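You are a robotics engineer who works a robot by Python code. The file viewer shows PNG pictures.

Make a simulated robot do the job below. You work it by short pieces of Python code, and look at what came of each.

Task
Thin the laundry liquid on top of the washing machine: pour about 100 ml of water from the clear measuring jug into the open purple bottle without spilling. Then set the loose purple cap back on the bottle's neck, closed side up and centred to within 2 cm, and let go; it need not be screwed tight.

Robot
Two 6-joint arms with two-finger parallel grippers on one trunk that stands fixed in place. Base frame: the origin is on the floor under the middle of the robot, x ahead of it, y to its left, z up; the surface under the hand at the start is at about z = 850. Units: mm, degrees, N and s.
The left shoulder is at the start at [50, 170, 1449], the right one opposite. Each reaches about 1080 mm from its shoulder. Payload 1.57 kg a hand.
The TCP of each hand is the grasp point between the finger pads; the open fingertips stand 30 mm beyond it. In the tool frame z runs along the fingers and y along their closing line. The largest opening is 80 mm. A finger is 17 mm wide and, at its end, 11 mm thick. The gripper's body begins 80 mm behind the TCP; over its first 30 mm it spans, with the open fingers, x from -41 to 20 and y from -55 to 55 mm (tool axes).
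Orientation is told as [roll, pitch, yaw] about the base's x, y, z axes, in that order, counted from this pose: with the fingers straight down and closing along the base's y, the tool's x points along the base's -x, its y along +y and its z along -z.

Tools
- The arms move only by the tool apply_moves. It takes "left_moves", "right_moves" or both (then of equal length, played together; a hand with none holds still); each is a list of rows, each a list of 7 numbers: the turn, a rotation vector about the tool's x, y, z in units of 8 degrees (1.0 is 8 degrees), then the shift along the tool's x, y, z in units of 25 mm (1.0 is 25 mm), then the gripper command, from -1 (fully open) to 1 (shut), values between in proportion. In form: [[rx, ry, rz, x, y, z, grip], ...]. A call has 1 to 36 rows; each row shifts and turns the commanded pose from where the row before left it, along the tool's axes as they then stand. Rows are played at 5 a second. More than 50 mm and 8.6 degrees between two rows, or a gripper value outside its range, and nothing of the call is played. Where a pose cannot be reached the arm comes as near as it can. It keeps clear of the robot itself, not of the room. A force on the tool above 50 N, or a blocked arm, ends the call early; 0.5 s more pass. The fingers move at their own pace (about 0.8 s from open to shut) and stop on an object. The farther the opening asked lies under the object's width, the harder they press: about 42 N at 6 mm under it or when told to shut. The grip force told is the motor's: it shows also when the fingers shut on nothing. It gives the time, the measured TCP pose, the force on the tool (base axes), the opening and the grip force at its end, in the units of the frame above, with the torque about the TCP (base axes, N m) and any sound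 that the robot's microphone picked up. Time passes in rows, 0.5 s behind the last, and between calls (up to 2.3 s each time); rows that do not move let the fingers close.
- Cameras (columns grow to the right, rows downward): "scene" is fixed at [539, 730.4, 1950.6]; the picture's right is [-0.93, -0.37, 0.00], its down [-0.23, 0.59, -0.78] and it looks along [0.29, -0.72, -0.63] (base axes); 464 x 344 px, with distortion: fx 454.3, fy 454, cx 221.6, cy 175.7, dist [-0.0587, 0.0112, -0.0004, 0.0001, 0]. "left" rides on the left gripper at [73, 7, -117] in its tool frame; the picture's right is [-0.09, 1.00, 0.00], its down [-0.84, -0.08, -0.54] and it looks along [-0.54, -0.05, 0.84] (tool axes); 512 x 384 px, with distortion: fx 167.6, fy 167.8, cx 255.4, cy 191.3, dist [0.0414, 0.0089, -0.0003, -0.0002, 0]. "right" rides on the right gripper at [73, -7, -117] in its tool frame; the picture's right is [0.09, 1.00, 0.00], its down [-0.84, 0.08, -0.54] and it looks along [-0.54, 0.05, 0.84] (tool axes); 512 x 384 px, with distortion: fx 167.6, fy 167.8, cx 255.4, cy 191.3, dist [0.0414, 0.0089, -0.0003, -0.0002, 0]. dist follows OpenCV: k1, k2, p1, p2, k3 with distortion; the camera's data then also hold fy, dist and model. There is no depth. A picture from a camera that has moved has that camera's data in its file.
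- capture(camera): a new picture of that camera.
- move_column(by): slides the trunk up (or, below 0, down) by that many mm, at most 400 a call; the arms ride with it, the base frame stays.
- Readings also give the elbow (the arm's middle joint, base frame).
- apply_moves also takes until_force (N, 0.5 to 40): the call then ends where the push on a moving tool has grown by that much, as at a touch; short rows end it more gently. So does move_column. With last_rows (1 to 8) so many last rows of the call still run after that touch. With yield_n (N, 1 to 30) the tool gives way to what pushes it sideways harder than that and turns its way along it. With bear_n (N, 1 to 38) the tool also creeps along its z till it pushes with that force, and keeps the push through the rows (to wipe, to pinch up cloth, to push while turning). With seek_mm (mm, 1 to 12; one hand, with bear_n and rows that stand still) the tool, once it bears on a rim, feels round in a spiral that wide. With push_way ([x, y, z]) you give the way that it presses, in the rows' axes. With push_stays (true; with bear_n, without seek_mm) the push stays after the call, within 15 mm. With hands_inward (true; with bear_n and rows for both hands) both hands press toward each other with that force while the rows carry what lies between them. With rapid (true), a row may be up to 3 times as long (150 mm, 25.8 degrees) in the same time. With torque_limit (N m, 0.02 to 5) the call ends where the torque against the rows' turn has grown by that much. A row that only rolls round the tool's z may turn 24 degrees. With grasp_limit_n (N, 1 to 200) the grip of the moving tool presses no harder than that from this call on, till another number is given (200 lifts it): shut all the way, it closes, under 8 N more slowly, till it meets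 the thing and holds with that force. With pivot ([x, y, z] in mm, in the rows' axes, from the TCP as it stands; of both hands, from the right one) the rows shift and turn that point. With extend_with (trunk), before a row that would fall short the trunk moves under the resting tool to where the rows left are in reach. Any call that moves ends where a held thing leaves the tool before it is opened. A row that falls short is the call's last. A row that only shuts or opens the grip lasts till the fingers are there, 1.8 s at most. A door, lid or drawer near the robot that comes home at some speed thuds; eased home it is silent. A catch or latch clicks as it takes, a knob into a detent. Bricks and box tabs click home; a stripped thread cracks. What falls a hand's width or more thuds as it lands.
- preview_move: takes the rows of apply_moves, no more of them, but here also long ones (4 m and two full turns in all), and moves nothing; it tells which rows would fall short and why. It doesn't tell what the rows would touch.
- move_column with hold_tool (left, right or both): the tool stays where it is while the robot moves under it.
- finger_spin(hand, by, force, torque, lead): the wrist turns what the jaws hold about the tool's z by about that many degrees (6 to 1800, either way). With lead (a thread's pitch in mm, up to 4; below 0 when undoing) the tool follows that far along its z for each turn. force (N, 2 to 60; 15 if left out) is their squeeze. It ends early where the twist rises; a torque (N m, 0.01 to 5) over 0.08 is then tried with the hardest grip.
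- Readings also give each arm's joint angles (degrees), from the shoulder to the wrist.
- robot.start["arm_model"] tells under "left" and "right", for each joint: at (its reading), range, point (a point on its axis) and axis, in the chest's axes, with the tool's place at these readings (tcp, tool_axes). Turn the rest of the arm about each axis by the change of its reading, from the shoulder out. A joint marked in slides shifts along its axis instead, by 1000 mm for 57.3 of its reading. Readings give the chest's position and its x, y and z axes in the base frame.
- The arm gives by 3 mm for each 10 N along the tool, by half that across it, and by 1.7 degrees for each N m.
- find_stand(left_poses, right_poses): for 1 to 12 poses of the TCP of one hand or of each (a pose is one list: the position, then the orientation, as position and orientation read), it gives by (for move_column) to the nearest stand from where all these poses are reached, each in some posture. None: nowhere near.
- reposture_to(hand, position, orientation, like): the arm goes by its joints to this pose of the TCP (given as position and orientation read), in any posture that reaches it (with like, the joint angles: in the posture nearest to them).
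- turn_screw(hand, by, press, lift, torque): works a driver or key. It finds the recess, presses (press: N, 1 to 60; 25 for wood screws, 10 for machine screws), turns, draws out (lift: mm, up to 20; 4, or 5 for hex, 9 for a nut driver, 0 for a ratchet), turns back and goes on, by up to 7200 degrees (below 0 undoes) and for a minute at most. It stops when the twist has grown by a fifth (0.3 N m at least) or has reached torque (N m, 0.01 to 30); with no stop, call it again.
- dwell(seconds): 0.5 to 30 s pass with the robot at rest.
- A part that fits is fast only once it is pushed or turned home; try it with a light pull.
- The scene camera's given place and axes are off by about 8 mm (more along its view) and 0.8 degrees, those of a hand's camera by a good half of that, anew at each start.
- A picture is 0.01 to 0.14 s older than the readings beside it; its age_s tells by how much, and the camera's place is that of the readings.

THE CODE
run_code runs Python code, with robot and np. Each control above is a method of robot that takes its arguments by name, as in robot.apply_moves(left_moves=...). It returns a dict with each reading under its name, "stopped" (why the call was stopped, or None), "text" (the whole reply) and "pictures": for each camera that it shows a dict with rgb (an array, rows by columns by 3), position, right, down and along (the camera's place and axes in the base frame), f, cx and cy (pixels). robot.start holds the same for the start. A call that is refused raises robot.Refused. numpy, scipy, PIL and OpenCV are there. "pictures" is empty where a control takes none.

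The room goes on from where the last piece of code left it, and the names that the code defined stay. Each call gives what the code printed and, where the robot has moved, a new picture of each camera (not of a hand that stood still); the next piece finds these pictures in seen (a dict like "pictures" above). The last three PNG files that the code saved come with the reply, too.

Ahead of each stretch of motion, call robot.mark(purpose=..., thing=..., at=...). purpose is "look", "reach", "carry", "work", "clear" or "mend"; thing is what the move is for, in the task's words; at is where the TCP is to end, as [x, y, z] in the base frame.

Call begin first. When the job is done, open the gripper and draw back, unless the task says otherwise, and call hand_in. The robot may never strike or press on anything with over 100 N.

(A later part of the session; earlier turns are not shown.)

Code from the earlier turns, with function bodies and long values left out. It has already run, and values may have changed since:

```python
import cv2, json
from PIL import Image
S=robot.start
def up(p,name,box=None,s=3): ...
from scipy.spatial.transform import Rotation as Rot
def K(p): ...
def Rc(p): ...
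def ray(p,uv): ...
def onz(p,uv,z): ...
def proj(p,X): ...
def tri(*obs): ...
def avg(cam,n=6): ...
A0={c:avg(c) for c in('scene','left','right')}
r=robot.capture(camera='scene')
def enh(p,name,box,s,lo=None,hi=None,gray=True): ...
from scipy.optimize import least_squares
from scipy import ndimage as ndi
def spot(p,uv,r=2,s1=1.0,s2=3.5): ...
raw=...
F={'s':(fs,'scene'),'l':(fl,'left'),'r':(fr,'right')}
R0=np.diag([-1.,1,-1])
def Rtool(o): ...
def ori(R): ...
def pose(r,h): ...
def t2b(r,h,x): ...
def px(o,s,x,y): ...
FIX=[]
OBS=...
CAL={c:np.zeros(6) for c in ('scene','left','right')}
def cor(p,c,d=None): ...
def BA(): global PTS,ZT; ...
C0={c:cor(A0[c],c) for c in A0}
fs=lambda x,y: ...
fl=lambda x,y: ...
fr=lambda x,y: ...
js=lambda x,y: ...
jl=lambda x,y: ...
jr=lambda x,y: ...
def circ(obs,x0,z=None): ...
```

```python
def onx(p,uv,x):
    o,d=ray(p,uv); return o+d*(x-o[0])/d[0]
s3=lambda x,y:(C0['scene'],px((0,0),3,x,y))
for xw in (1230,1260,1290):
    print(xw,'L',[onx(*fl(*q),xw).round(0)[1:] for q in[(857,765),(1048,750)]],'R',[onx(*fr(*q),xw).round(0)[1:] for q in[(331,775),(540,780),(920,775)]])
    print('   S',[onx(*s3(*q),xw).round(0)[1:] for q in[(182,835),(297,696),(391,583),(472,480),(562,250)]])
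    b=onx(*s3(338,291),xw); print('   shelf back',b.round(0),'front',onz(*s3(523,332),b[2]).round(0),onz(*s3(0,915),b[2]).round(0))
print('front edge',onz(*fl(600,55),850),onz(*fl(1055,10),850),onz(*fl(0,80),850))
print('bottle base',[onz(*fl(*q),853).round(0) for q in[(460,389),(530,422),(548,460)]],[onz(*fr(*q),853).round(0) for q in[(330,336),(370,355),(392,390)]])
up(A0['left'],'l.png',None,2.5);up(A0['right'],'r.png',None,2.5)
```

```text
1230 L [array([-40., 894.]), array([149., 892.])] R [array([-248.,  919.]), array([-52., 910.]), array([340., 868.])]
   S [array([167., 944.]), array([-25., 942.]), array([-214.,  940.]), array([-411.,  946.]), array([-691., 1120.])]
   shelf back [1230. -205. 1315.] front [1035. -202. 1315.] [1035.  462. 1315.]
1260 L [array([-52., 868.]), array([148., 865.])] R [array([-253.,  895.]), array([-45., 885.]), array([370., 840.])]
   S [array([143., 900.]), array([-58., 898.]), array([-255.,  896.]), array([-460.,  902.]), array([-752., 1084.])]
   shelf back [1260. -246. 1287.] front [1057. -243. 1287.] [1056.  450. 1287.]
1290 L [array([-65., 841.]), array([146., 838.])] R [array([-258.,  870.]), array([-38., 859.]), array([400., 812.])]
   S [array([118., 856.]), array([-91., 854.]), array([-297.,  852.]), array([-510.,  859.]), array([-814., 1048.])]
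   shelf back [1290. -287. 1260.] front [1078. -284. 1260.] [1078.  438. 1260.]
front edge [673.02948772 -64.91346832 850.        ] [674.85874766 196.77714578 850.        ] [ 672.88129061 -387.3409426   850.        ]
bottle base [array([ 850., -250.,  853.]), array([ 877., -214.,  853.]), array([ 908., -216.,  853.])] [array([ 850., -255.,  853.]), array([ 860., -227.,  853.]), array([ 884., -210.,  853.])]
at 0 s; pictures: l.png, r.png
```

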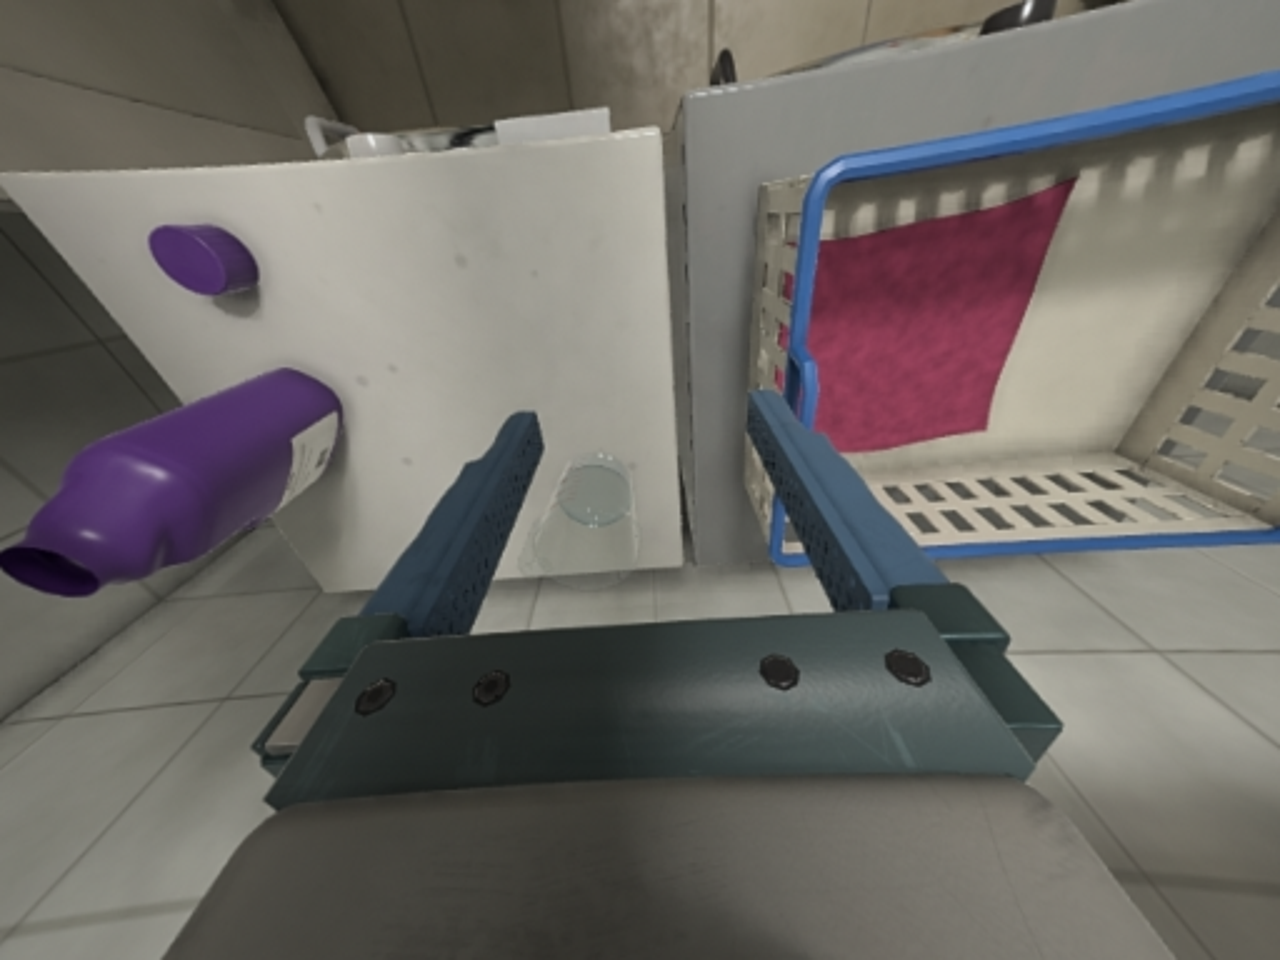

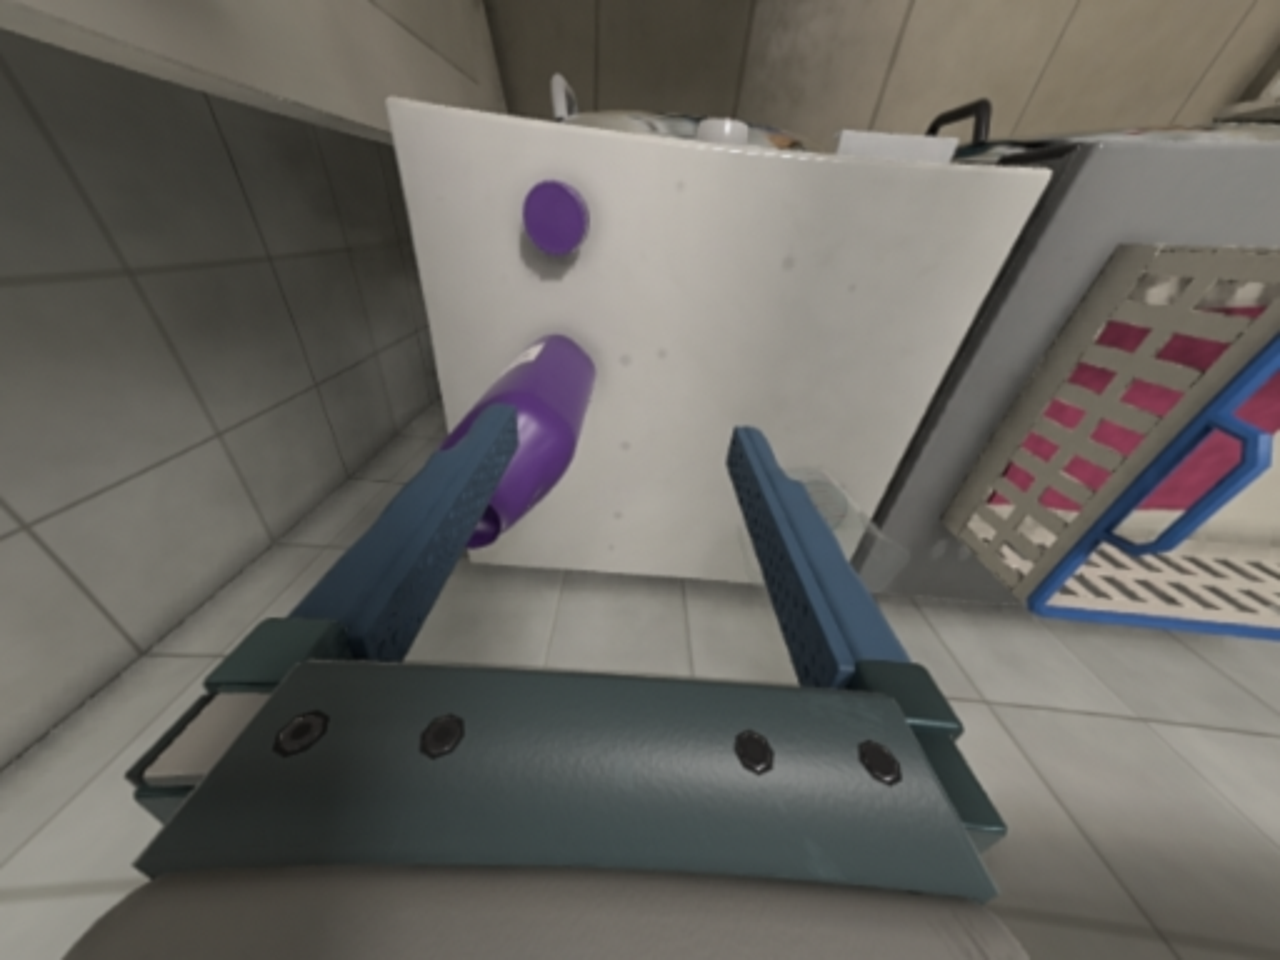

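```python
from scipy.spatial.transform import Slerp
LW=220.
def Rz(a): return Rot.from_euler('z',a,degrees=True).as_matrix()
def Rx(a): return Rot.from_euler('x',a,degrees=True).as_matrix()
def Ry(a): return Rot.from_euler('y',a,degrees=True).as_matrix()
def Rg(az,pit,th=0): # approach azimuth, pitch below horizontal, tilt of 'up' toward the left
    return Rz(az)@Rx(-th)@Ry(-(90-pit))@R0
def wrist(p,R): return p-LW*R[:,2]
def torows(p,R,poses,grips):
    rows=[]
    for (q,Q),g in zip(poses,np.broadcast_to(grips,len(poses))):
        rows.append([*(np.degrees(Rot.from_matrix(R.T@Q).as_rotvec())/8),*(R.T@(q-p)/25),float(g)]);p,R=q,Q
    return [[float(x) for x in r] for r in rows]
def ease(n): t=np.arange(1,n+1)/n; return t*t*(3-2*t)
def wpath(p,R,xy,Q,n):
    w0=wrist(p,R); w1=np.array([*(np.array(xy)-LW*Q[:2,2]),w0[2]]); sl=Slerp([0,1],Rot.from_matrix([R,Q]));out=[]
    for s in ease(n):
        M=sl(min(s,1)).as_matrix(); out.append((w0+(w1-w0)*s+LW*M[:,2],M))
    return out
def gw(w): return 1-2*w/80
def show(r,h='right'):
    print('stopped',r['stopped'],'t',r['clock'],{k[len(h)+1:]:v for k,v in r.items() if k.startswith(h)},'chest',r.get('chest position'),[ (k,v) for k,v in r.items() if 'sound' in k or 'heard' in k])
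AZ=26;a=Rz(AZ)[:,0]
p,R=pose(S,'right'); pr=wpath(p,R,np.array([1084,0])-150*a[:2],Rg(AZ,20),14); rr=torows(p,R,pr,-1)
p,R=pose(S,'left'); pl=wpath(p,R,[490,170],R,14); lr=torows(p,R,pl,-1)
pv=robot.preview_move(left_moves=lr,right_moves=rr);print(pv['text'],np.linalg.norm(np.array(rr)[:,:3],axis=1).max()*8)
if 'fall short:' not in pv['text']:
    robot.mark(purpose='reach',thing='clear measuring jug',at=[1084,0,935])
    r=robot.apply_moves(left_moves=lr,right_moves=rr);print(r['text']);r1=r
```

```text
every row is in reach 7.891926165266289
clock: 4.1
left_position: [489.4, 170.5, 1227.6]
left_orientation: [-0.1, 0.1, 0.1]
left_force: [0.3, -0.2, -0.3]
left_torque: [-0.01, -0.01, 0.0]
left_width: 80.3
left_finger_force: 0.0
left_joint angles: [0.1, 0.0, 0.1, 2.1, 0.0, -90.0, -0.1]
left_elbow: [386.3, 170.6, 1448.9]
right_position: [947.5, -65.5, 1370.8]
right_orientation: [-0.3, -69.9, 26.4]
right_force: [0.6, -1.2, 1.2]
right_torque: [0.04, 0.02, -0.01]
right_width: 79.9
right_finger_force: 0.0
right_joint angles: [-1.1, 0.0, 8.0, 9.8, 49.2, -31.6, -53.8]
right_elbow: [659.0, -155.8, 1450.2]
left joints allow a turn about the tool's z of: [170.0, -170.0]
right joints allow a turn about the tool's z of: [220.0, -110.0]
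trunk travel left (down, up): [-954.0, 16.0]
chest position: [2.5, -0.3, 1447.6]
chest axes: [[1.0, 0.0, -0.0013], [0.0, 1.0, 0.0], [0.0013, 0.0, 1.0]]
at 4 s; pictures: scene, right, left
```

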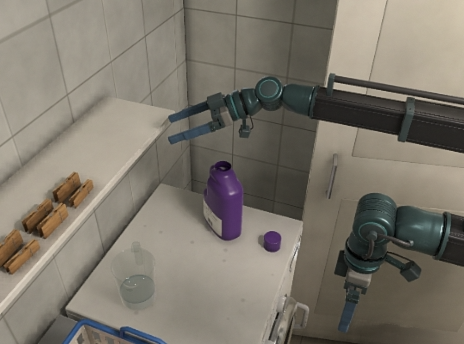

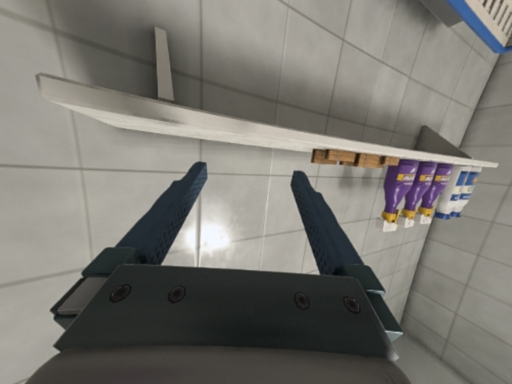

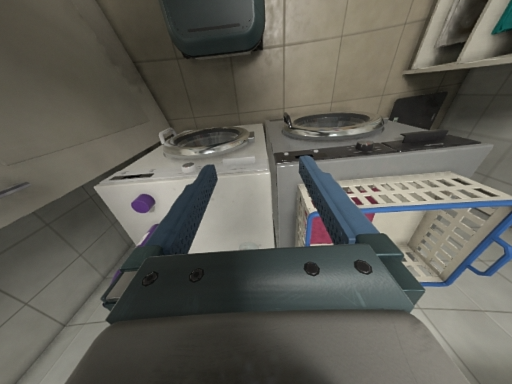

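```python
A1={c:avg(c,4) for c in('scene','right')};C1={c:cor(A1[c],c) for c in A1}
X,e=tri((C1['scene'],px((0,0),3,523,333)),(C1['right'],(41,93)));print('shelf corner',X,e)
print('bracket low',onx(C1['right'],(160,28),1253))
tips=t2b(r1,'right',[[0,51,30],[0,-51,30]]);print(tips)
up(A1['scene'],'s.png',(190,150,290,260),9)
if X[0]-tips[:,0].max()>25:
    r=robot.move_column(by=-390);show(r);r2=r
```

```text
shelf corner [1031.7 -196.3 1318.1] [0.1, 0.1]
bracket low [1253.         -116.46864051 1143.05792603]
[[ 950.35276442   -7.32206406 1360.39858161]
 [ 995.25569531  -98.90641377 1360.58211936]]
stopped None t 8.9 {'position': [948.0, -65.8, 981.9], 'orientation': [-0.3, -70.0, 26.4], 'force': [1.1, -1.1, -0.7], 'torque': [-0.01, -0.01, 0.02], 'width': 79.9, 'finger_force': 0.0, 'joint angles': [-1.1, 0.0, 8.0, 9.8, 49.4, -31.6, -54.0], 'elbow': [660.7, -158.9, 1059.4]} chest [2.7, 0.7, 1057.9] []
at 9 s; pictures: scene, right, left, s.png
```

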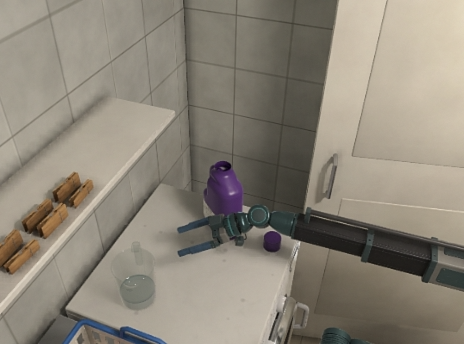

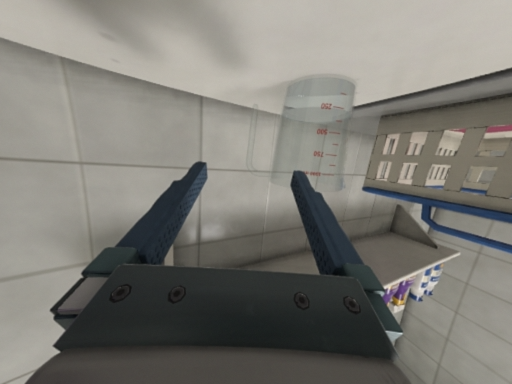

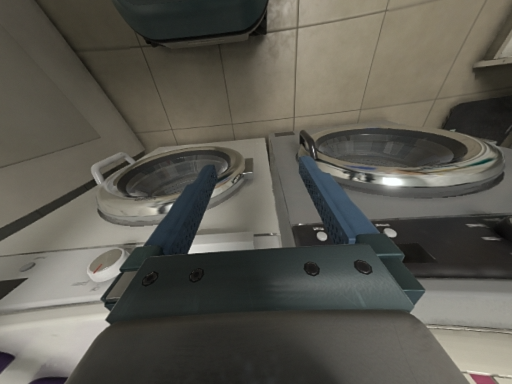

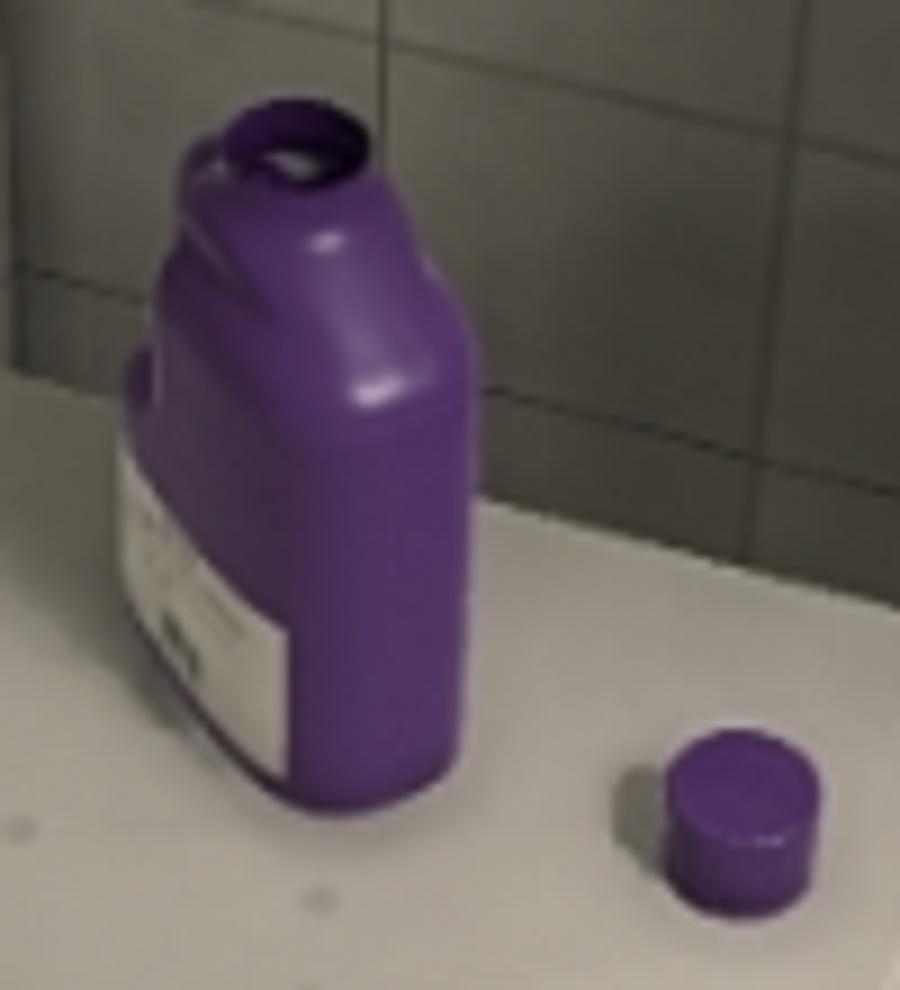

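```python
A2={'scene':avg('scene',4),'right':avg('right',16)};C2={c:cor(A2[c],c) for c in A2}
up(A2['right'],'r.png',(235,60,375,205),7)
enh(A2['right'],'l.png',(235,60,375,205),7,100,165)
up(A2['scene'],'s.png',(165,195,275,270),10)
```

```text
at 9 s; pictures: r.png, l.png, s.png
```

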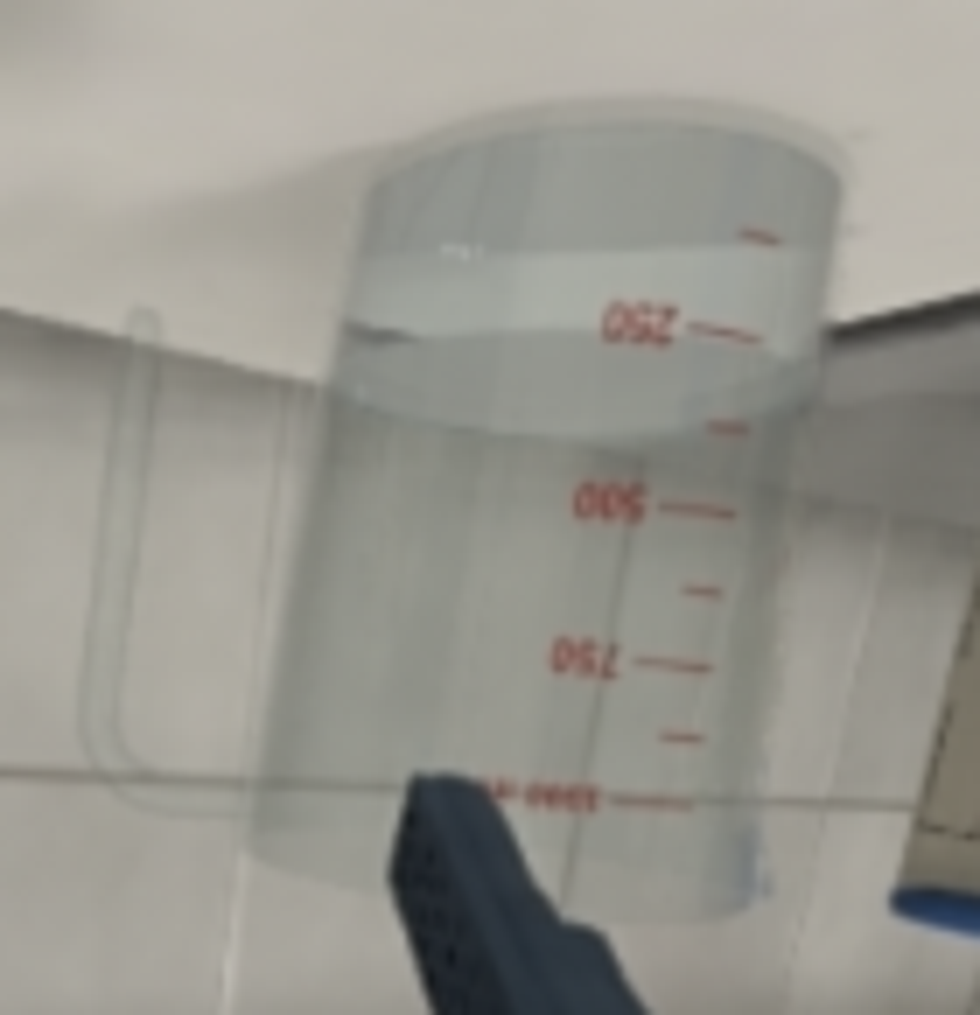

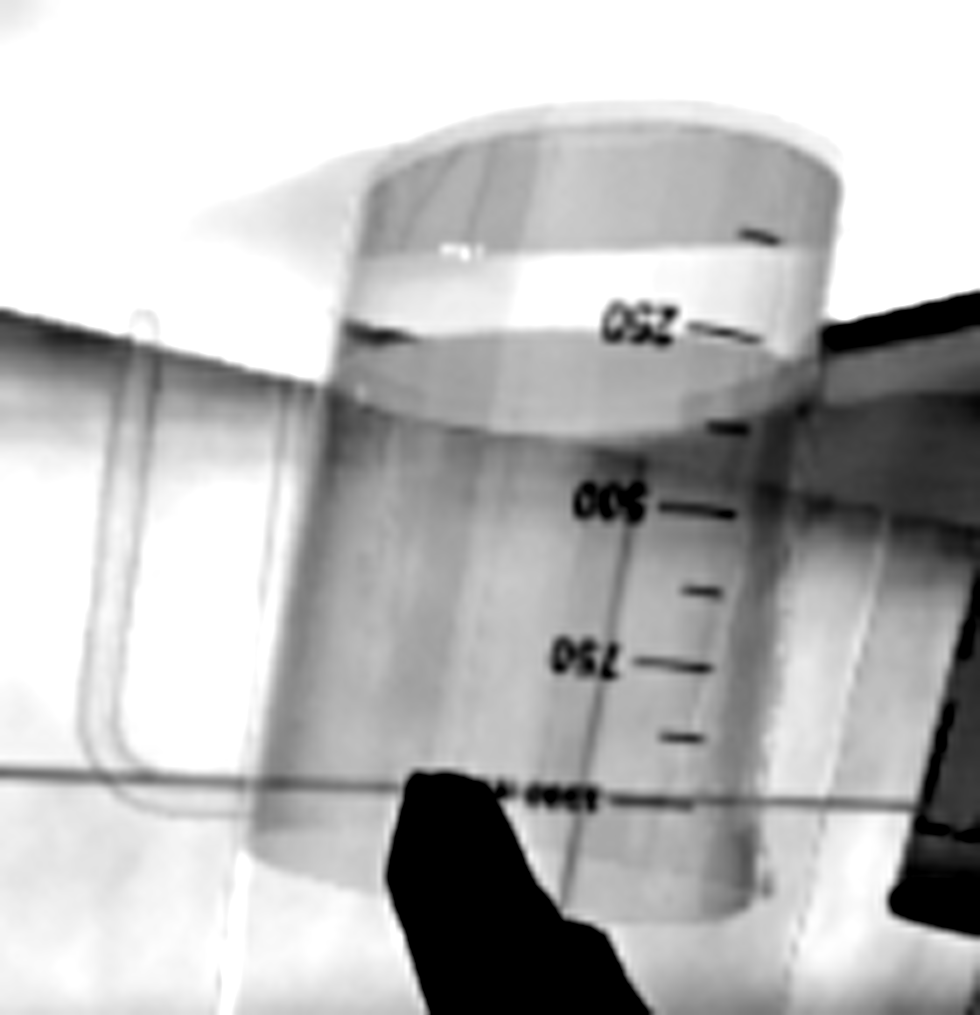

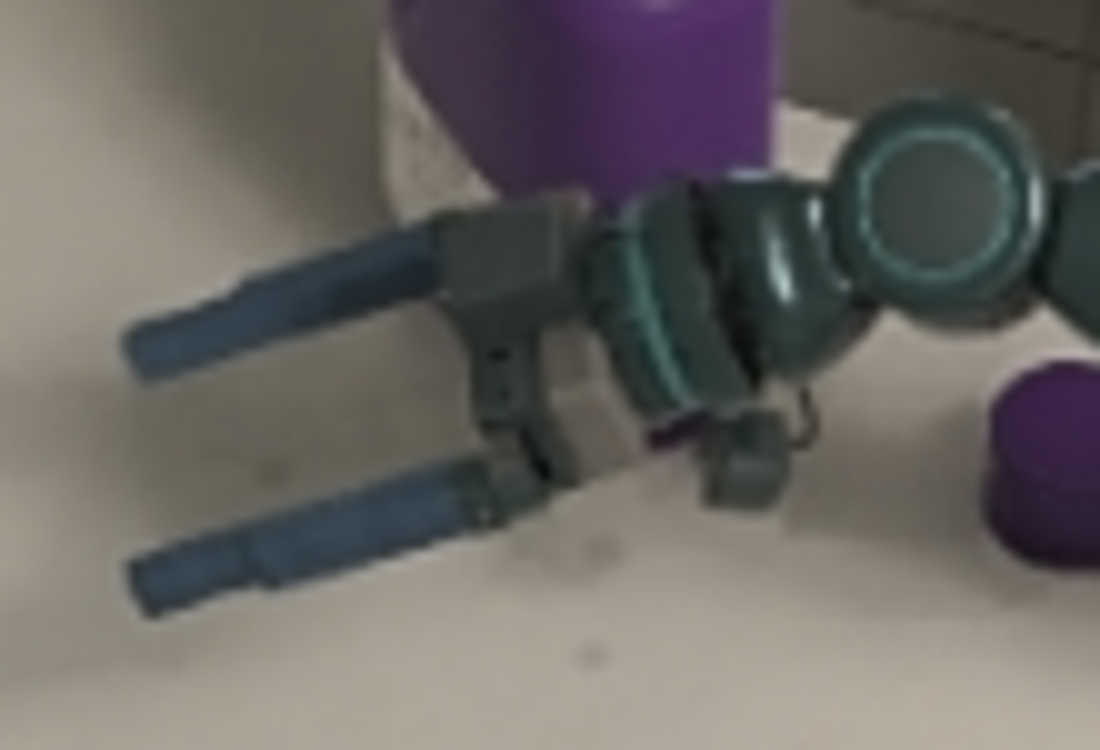

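```python
for t,q in (((0,-45.5,30),(133,358)),((0,45.5,30),(136,593))):
    print(proj(C2['scene'],t2b(r2,'right',t))-px((165,195),10,*q))
    FIX.append((t2b(r2,'right',t),'scene',A2['scene'],px((165,195),10,*q),.6))
print('spot8',(proj(C2['right'],PTS[8])+.5-[235,60])*7,'spot4,5',proj(C2['right'],[PTS[4],PTS[5]]),spot(A2['right'],proj(C2['right'],PTS[4])[0]),spot(A2['right'],proj(C2['right'],PTS[5])[0]))
j2=lambda x,y:(C2['right'],px((235,60),7,x,y))
js=lambda x,y:(C0['scene'],px((100,230),12,x,y)); jl=lambda x,y:(C0['left'],px((195,170),12,x,y))
TH=np.linspace(0,2*np.pi,721)
def ring(c,r,R=np.eye(3)): return np.array(c)+r*np.c_[np.cos(TH),np.sin(TH),0*TH]@R.T
def pdist(U,uv):
    a=U[:-1];b=U[1:]-a;t=np.clip(((uv-a)*b).sum(1)/((b*b).sum(1)+1e-12),0,1);d=uv-(a+t[:,None]*b);n=np.linalg.norm(d,axis=1);i=n.argmin()
    return n[i]*np.sign(b[i,0]*d[i,1]-b[i,1]*d[i,0])
def circ(obs,x0):
    s=least_squares(lambda x:[pdist(proj(p,ring(x[:3],x[3])),np.array(uv)) for p,uv in obs],np.array(x0,float),diff_step=1e-4)
    return s.x.round(1),s.fun.round(1)
def fits():
    print('water',circ([js(*q) for q in[(470,533),(600,570),(650,680),(600,800),(420,888),(290,840),(243,700),(380,550)]]+[jl(*q) for q in[(510,190),(640,235),(690,350),(620,465),(400,450),(338,350),(410,215)]]+[j2(*q) for q in[(560,328),(450,335),(700,335),(800,365),(700,425),(580,436),(450,422),(350,380)]],[1043,82,885,50]))
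    print('rim',circ([js(*q) for q in[(340,218),(210,295),(143,430),(190,570),(250,610),(600,525),(660,380),(600,265),(520,222)]]+[jl(*q) for q in[(500,800),(350,757),(660,740),(735,560),(218,570),(250,670)]]+[j2(*q) for q in[(247,845),(300,872),(380,892),(620,922),(700,920),(750,905)]],[1040,85,1000,57]))
    print('base',circ([js(*q) for q in[(450,965),(350,948),(560,942),(660,860)]]+[jl(*q) for q in[(530,125),(440,147),(630,168)]]+[j2(*q) for q in[(400,145),(500,110),(640,95),(760,108),(840,145)]],[1043,82,851,50]))
    print('handle tip',tri(js(470,418),jl(248,455),j2(145,308)))
    print('attach',tri(js(422,258),jl(280,680),j2(255,797)))
    sm=lambda x,y:(C1['scene'],px((190,150),9,x,y))
    print('mouth',circ([fl(*q) for q in[(0,690),(40,676),(100,692),(158,735),(125,753),(50,733)]]+[(C0['right'],px((180,140),8,*q)) for q in[(135,500),(160,560),(130,612),(70,632)]]+[sm(*q) for q in[(298,96),(350,112),(372,147),(350,177),(300,191),(245,175),(222,140),(250,108)]],[924,-280,1100,22]))
fits()
```

```text
[[-0.25595209 -0.05191184]]
[[-0.2011489  -0.21573505]]
spot8 [[827.06046872 224.58425532]] spot4,5 [[103.8851069   33.91806573]
 [111.93314263  58.44056238]] [105.8851069   35.81806573] [113.93314263  59.94056238]
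water (array([1040.7,   84.9,  888.6,   48.9]), array([ 0.8,  0.7, -0.6, -0.7,  0.6,  0.3,  0.3,  0.9,  0.3,  0.2, -0.6,
        0.2,  0.8,  0.6,  0.4,  0. ,  0.1,  0.2, -0.1, -0.4, -0.1, -0.8,
       -1.7]))
rim (array([1040.8,   84.4,  995.8,   59.2]), array([ 0.7, -0.1, -1. , -0.1,  0.2, -0.2, -0. ,  0.3,  0.4,  0.9, -0.1,
        0. ,  1.1,  0.2, -0.3,  0.7,  0.1, -0. , -0.1,  0.2,  0.4]))
base (array([1040.9,   82.9,  853.2,   49.8]), array([-0.1,  0.2,  0.2,  0.6,  0.2, -0.4, -0.4, -0.1,  0.1,  0.1, -0. ,
       -0.2]))
handle tip (array([ 1.0809e+03, -6.0000e-01,  8.8030e+02]), [2.9, 3.2, 1.1])
attach (array([1065.9,   31.9,  984.4]), [1.6, 2.7, 1.1])
mouth (array([ 923.1, -280.6, 1100.1,   24.8]), array([-0. , -0.1, -1. ,  0.2,  0.2, -0.9,  0.8,  0.2, -0.5, -0.2,  0.6,
        0.4,  0.2, -0.2, -0.1, -0.3,  0.3,  0.4]))
at 9 s; pictures: none, as the robot has not moved
```

```python
enh(A2['right'],'r.png',(80,15,160,85),10,110,190)
enh(A2['right'],'l.png',(330,65,410,125),10,60,200)
print(proj(C2['right'],[PTS[9],PTS[10]]))
```

```text
[[-383.83783816  -94.5160553 ]
 [ 296.70736817  117.62765842]]
at 9 s; pictures: r.png, l.png
```

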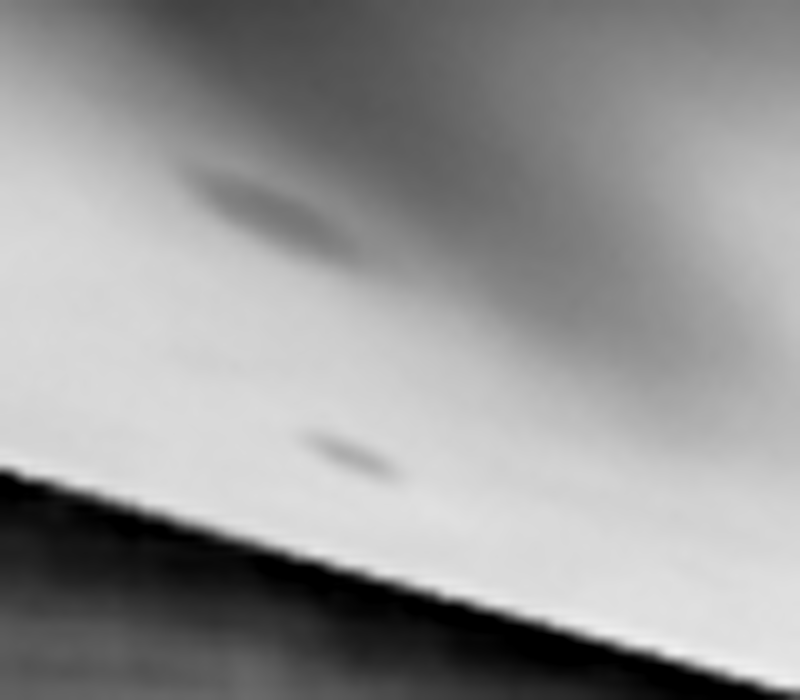

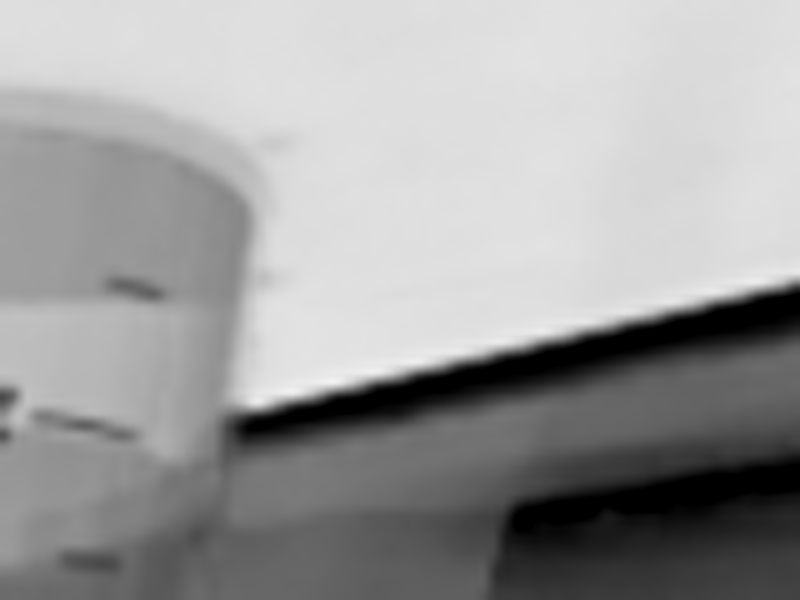

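```python
OBS+=[(4,'right',A2['right'],px((80,15),10,273,216),.6),(5,'right',A2['right'],px((80,15),10,351,456),.6),(8,'right',A2['right'],px((330,65),10,250,278),1.2)]
s=BA()
C0={c:cor(A0[c],c) for c in A0};C1={c:cor(A1[c],c) for c in A1};C2={c:cor(A2[c],c) for c in A2}
fits()
def onplane(p,uv,X,n):
    o,d=ray(p,uv); return o+d*((X-o)@n)/(d@n)
JC=np.array([1041.5,83,850]);a=Rz(26)[:,0];l=Rz(26)[:,1]
for q in [(145,308),(125,350),(160,350),(112,450),(150,450),(100,570),(137,570),(85,680),(122,680),(82,740),(125,735),(130,805),(200,817),(200,778),(355,260),(325,400),(290,600),(262,750),(247,845),(842,190),(820,380),(785,600),(765,750),(758,880),(772,892)]:
    X=onplane(*j2(*q),JC,a); print(q,round((X-JC)@l,1),round(X[2],1))
print('handle width',[((onz(*js(*q),z)-JC)@np.c_[a,l]).round(1) for q,z in [((375,235),985),((470,235),985),((385,170),972),((482,170),972),((430,380),888),((513,380),888)]])
```

```text
{'scene': array([-0.17,  0.53, -0.09,  1.85,  3.05, -6.67]), 'left': array([ 0.03, -0.24, -0.01, -0.4 ,  4.48, -0.53]), 'right': array([-0.07,  0.2 , -0.15,  4.28, -1.  ,  4.08])} 851.9155041666017 rms 0.48113908627823465 1.5065185572619082
water (array([1040.5,   85.2,  888. ,   48.9]), array([ 0.8,  0.8, -0.6, -0.7,  0.6,  0.2,  0.2,  0.9,  0.3,  0.2, -0.4,
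        0.3,  0.8,  0.5,  0.3, -0.2, -0.2, -0. , -0.1, -0.2,  0.1, -0.6,
       -1.7]))
rim (array([1040.4,   85. ,  995.8,   59.2]), array([ 0.7, -0.1, -1.1, -0.2,  0.2, -0.3, -0. ,  0.3,  0.4,  0.9, -0.1,
        0.1,  1.1,  0.2, -0.3,  0.5,  0. , -0.1, -0. ,  0.3,  0.3]))
base (array([1040.5,   83.2,  852.8,   49.8]), array([-0.1,  0.2,  0.2,  0.6,  0.2, -0.4, -0.3, -0.1,  0.1,  0.1, -0. ,
       -0.2]))
handle tip (array([ 1.0808e+03, -2.0000e-01,  8.8000e+02]), [2.8, 3.1, 0.9])
attach (array([1065.7,   32.5,  984.3]), [1.7, 2.7, 1.0])
mouth (array([ 923.6, -280.1, 1100.3,   24.8]), array([-0. , -0.2, -1. ,  0.2,  0.2, -0.9,  0.9,  0.2, -0.6, -0.2,  0.7,
        0.4,  0.1, -0.2, -0.1, -0.3,  0.3,  0.4]))
(145, 308) -91.2 880.2
(125, 350) -94.8 888.9
(160, 350) -87.2 888.1
(112, 450) -96.0 909.4
(150, 450) -87.5 908.5
(100, 570) -96.6 935.1
(137, 570) -88.2 934.3
(85, 680) -98.2 959.9
(122, 680) -89.5 959.1
(82, 740) -97.8 973.8
(125, 735) -87.7 971.8
(130, 805) -85.1 988.2
(200, 817) -68.0 989.7
(200, 778) -68.9 980.3
(355, 260) -46.7 866.6
(325, 400) -49.6 894.6
(290, 600) -52.2 937.7
(262, 750) -54.8 972.4
(247, 845) -55.9 995.5
(842, 190) 55.4 844.9
(820, 380) 59.9 881.4
(785, 600) 63.0 928.0
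(765, 750) 65.9 962.4
(758, 880) 71.0 993.8
(772, 892) 75.0 996.5
handle width [array([ 10.4, -61.1]), array([-11.9, -59.6]), array([ 11.9, -93.4]), array([-11.4, -91.8]), array([ 11.1, -98.9]), array([ -9.7, -97.4])]
at 9 s; pictures: none, as the robot has not moved
```

```python
print('spout arc',[((onz(*js(*q),996)-[1040.6,84.8,0])@np.c_[a,l]).round(1) for q in [(250,610),(285,650),(320,680),(375,692),(425,680),(460,650),(500,600)]])
HB=np.array([1082.,0,940])
robot.mark(purpose='reach',thing='clear measuring jug',at=HB.tolist())
r=robot.move_column(by=-42)
p,R=pose(r,'right'); pr=wpath(p,R,HB[:2]-58*a[:2],Rg(26,20),6)
r=robot.apply_moves(right_moves=torows(p,R,pr,gw(28)));show(r);r3=r
A3={'scene':avg('scene',3),'right':avg('right',12)};C3={c:cor(A3[c],c) for c in A3}
up(A3['right'],'r.png',(200,50,440,260),5)
up(A3['scene'],'s.png',(100,215,220,320),9)
```

```text
spout arc [array([27.8, 53.4]), array([19.3, 64.6]), array([11.2, 73.1]), array([-0.8, 77.1]), array([-11.3,  74.6]), array([-18.3,  67.2]), array([-26.2,  54.3])]
stopped None t 11.7 {'position': [1031.5, -25.0, 940.3], 'orientation': [-0.1, -70.1, 26.2], 'force': [-0.8, -0.3, 0.1], 'torque': [-0.02, -0.02, 0.03], 'width': 28.7, 'finger_force': 0.0, 'joint angles': [-3.9, 0.0, 10.4, 12.2, 46.4, -29.5, -50.4], 'elbow': [743.1, -123.8, 1018.7], "joints allow a turn about the tool's z of": [220.0, -120.0]} chest [2.2, 0.3, 1015.5] []
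at 12 s; pictures: scene, right, left, r.png, s.png
```

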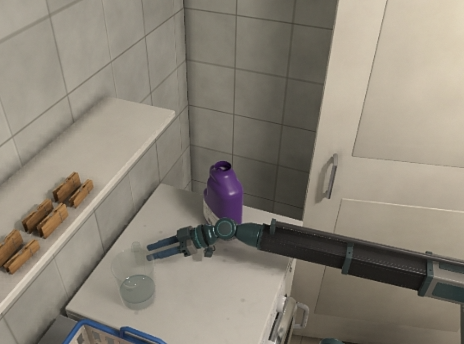

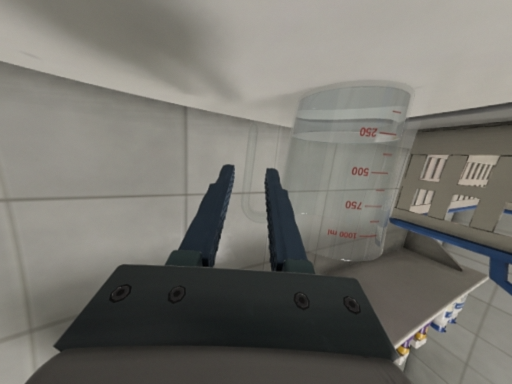

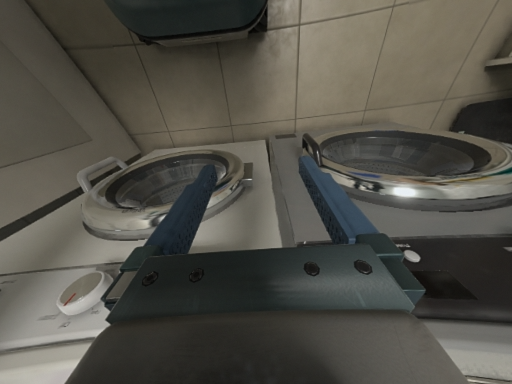

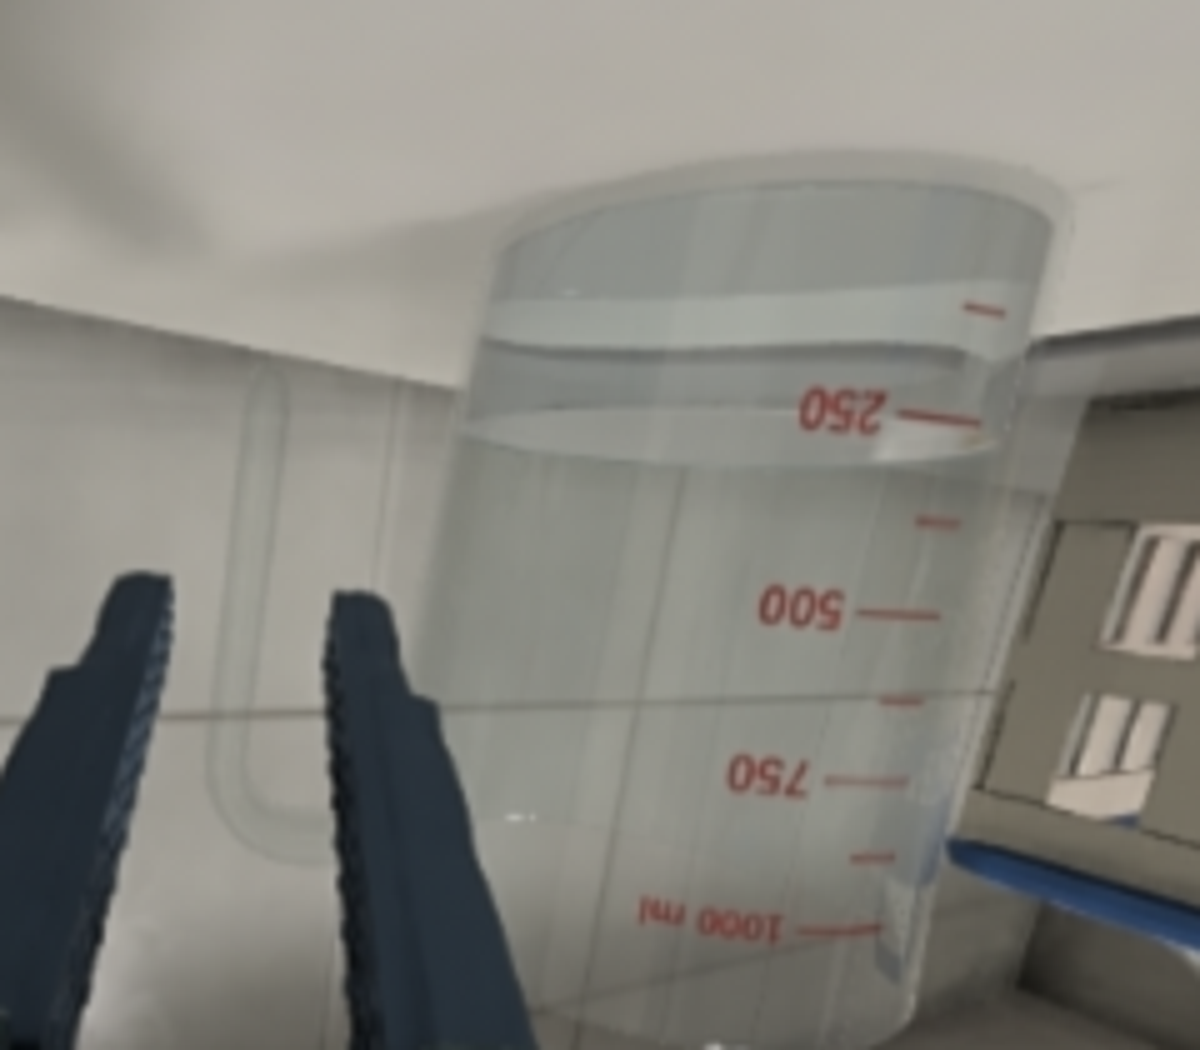

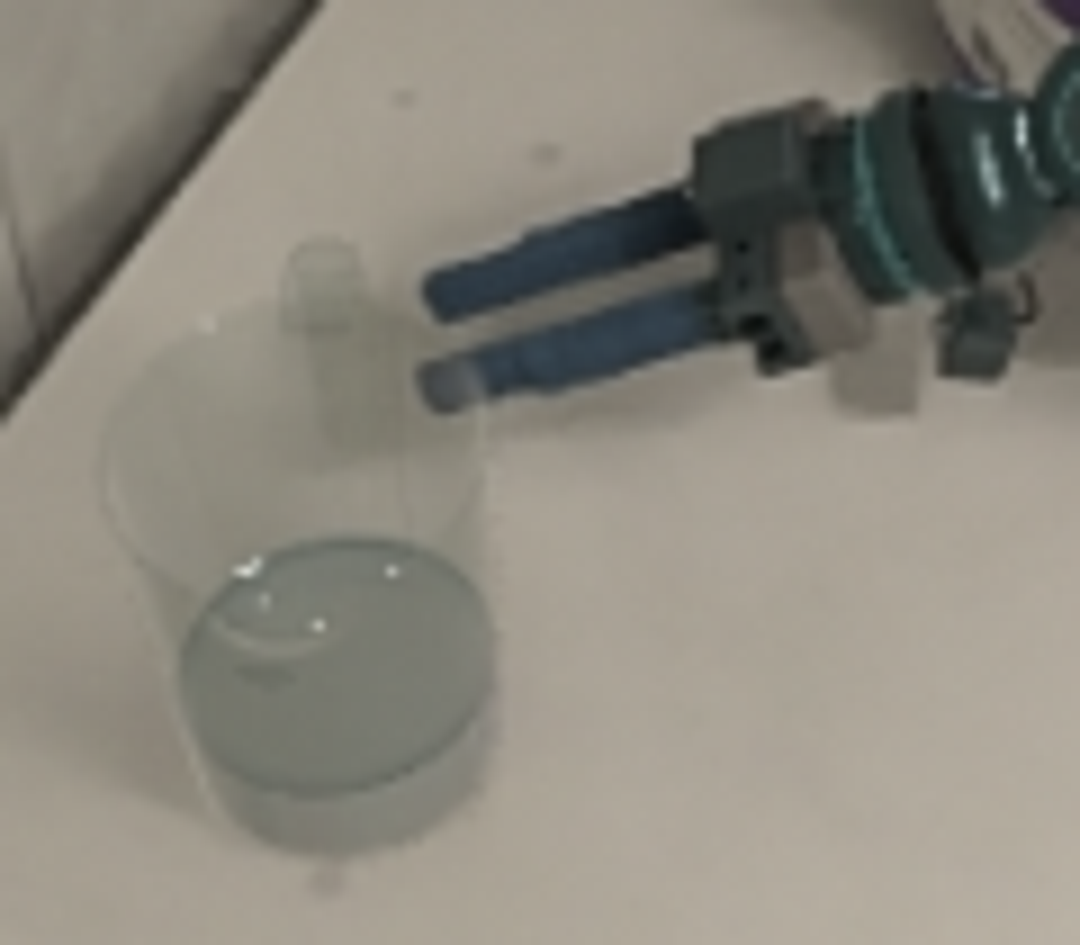

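```python
j3=lambda x,y:(C3['right'],px((200,50),5,x,y))
Ls=[]
for q in [(243,410),(287,410),(222,620),(263,620),(209,760),(247,760)]:
    X=onplane(*j3(*q),HB,a); Ls.append((X-HB)@l); print(q,round((X-HB)@l,1),round(X[2],1))
G=HB+l*np.mean(Ls[2:4]);print(G)
p,R=pose(r3,'right'); pr=wpath(p,R,G[:2],Rg(26,20,-1.5),6)
r=robot.apply_moves(right_moves=torows(p,R,pr,gw(28))+[[0,0,0,0,0,0,gw(16)]]);show(r)
if r['stopped'] is None and np.linalg.norm(r['right_force'])<4:
    r=robot.apply_moves(right_moves=[[0,0,0,0,0,0,1]]*3);print(r['text']);r4=r
A4={'scene':avg('scene',3),'right':avg('right',12)};C4={c:cor(A4[c],c) for c in A4}
up(A4['right'],'r.png',(220,30,512,330),4)
up(A4['scene'],'s.png',(100,215,220,320),9)
```

```text
(243, 410) -6.3 889.4
(287, 410) 3.0 888.6
(222, 620) -7.5 934.3
(263, 620) 1.7 933.5
(209, 760) -8.1 967.2
(247, 760) 0.8 966.5
[1083.26491707   -2.59346432  940.        ]
stopped None t 14.4 {'position': [1083.6, -3.3, 940.7], 'orientation': [4.5, -69.9, 21.6], 'force': [0.0, 0.4, -0.4], 'torque': [-0.03, 0.0, 0.03], 'width': 15.6, 'finger_force': 0.0, 'joint angles': [-5.0, 0.0, 12.1, 13.6, 45.0, -28.9, -47.2], 'elbow': [797.0, -105.3, 1017.1], "joints allow a turn about the tool's z of": [220.0, -120.0]} chest [2.4, 0.3, 1015.5] []
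clock: 15.8
left_position: [488.8, 171.3, 795.4]
left_orientation: [-0.1, 0.1, 0.1]
left_force: [0.0, 0.3, -0.6]
left_mean force: [0.14, -0.16, 0.17]
left_torque: [-0.01, -0.02, -0.03]
left_width: 80.3
left_finger_force: 0.1
left_joint angles: [0.1, 0.0, 0.1, 2.0, 0.0, -90.0, -0.1]
left_elbow: [385.1, 169.9, 1018.6]
right_position: [1083.6, -3.5, 940.5]
right_orientation: [4.9, -69.8, 21.1]
right_force: [0.1, -0.2, 0.2]
right_mean force: [-0.09, -0.08, -0.05]
right_torque: [0.1, 0.01, -0.05]
right_width: 9.4
right_finger_force: 42.3
right_joint angles: [-5.0, 0.0, 12.1, 13.6, 45.0, -29.0, -47.1]
right_elbow: [797.6, -105.1, 1017.0]
right joints allow a turn about the tool's z of: [220.0, -120.0]
trunk travel left (down, up): [-522.0, 448.0]
chest position: [2.3, 0.4, 1015.5]
chest axes: [[1.0, 0.0, -0.0015], [0.0, 1.0, -0.0002], [0.0015, 0.0002, 1.0]]
at 16 s; pictures: scene, right, r.png, s.png
```

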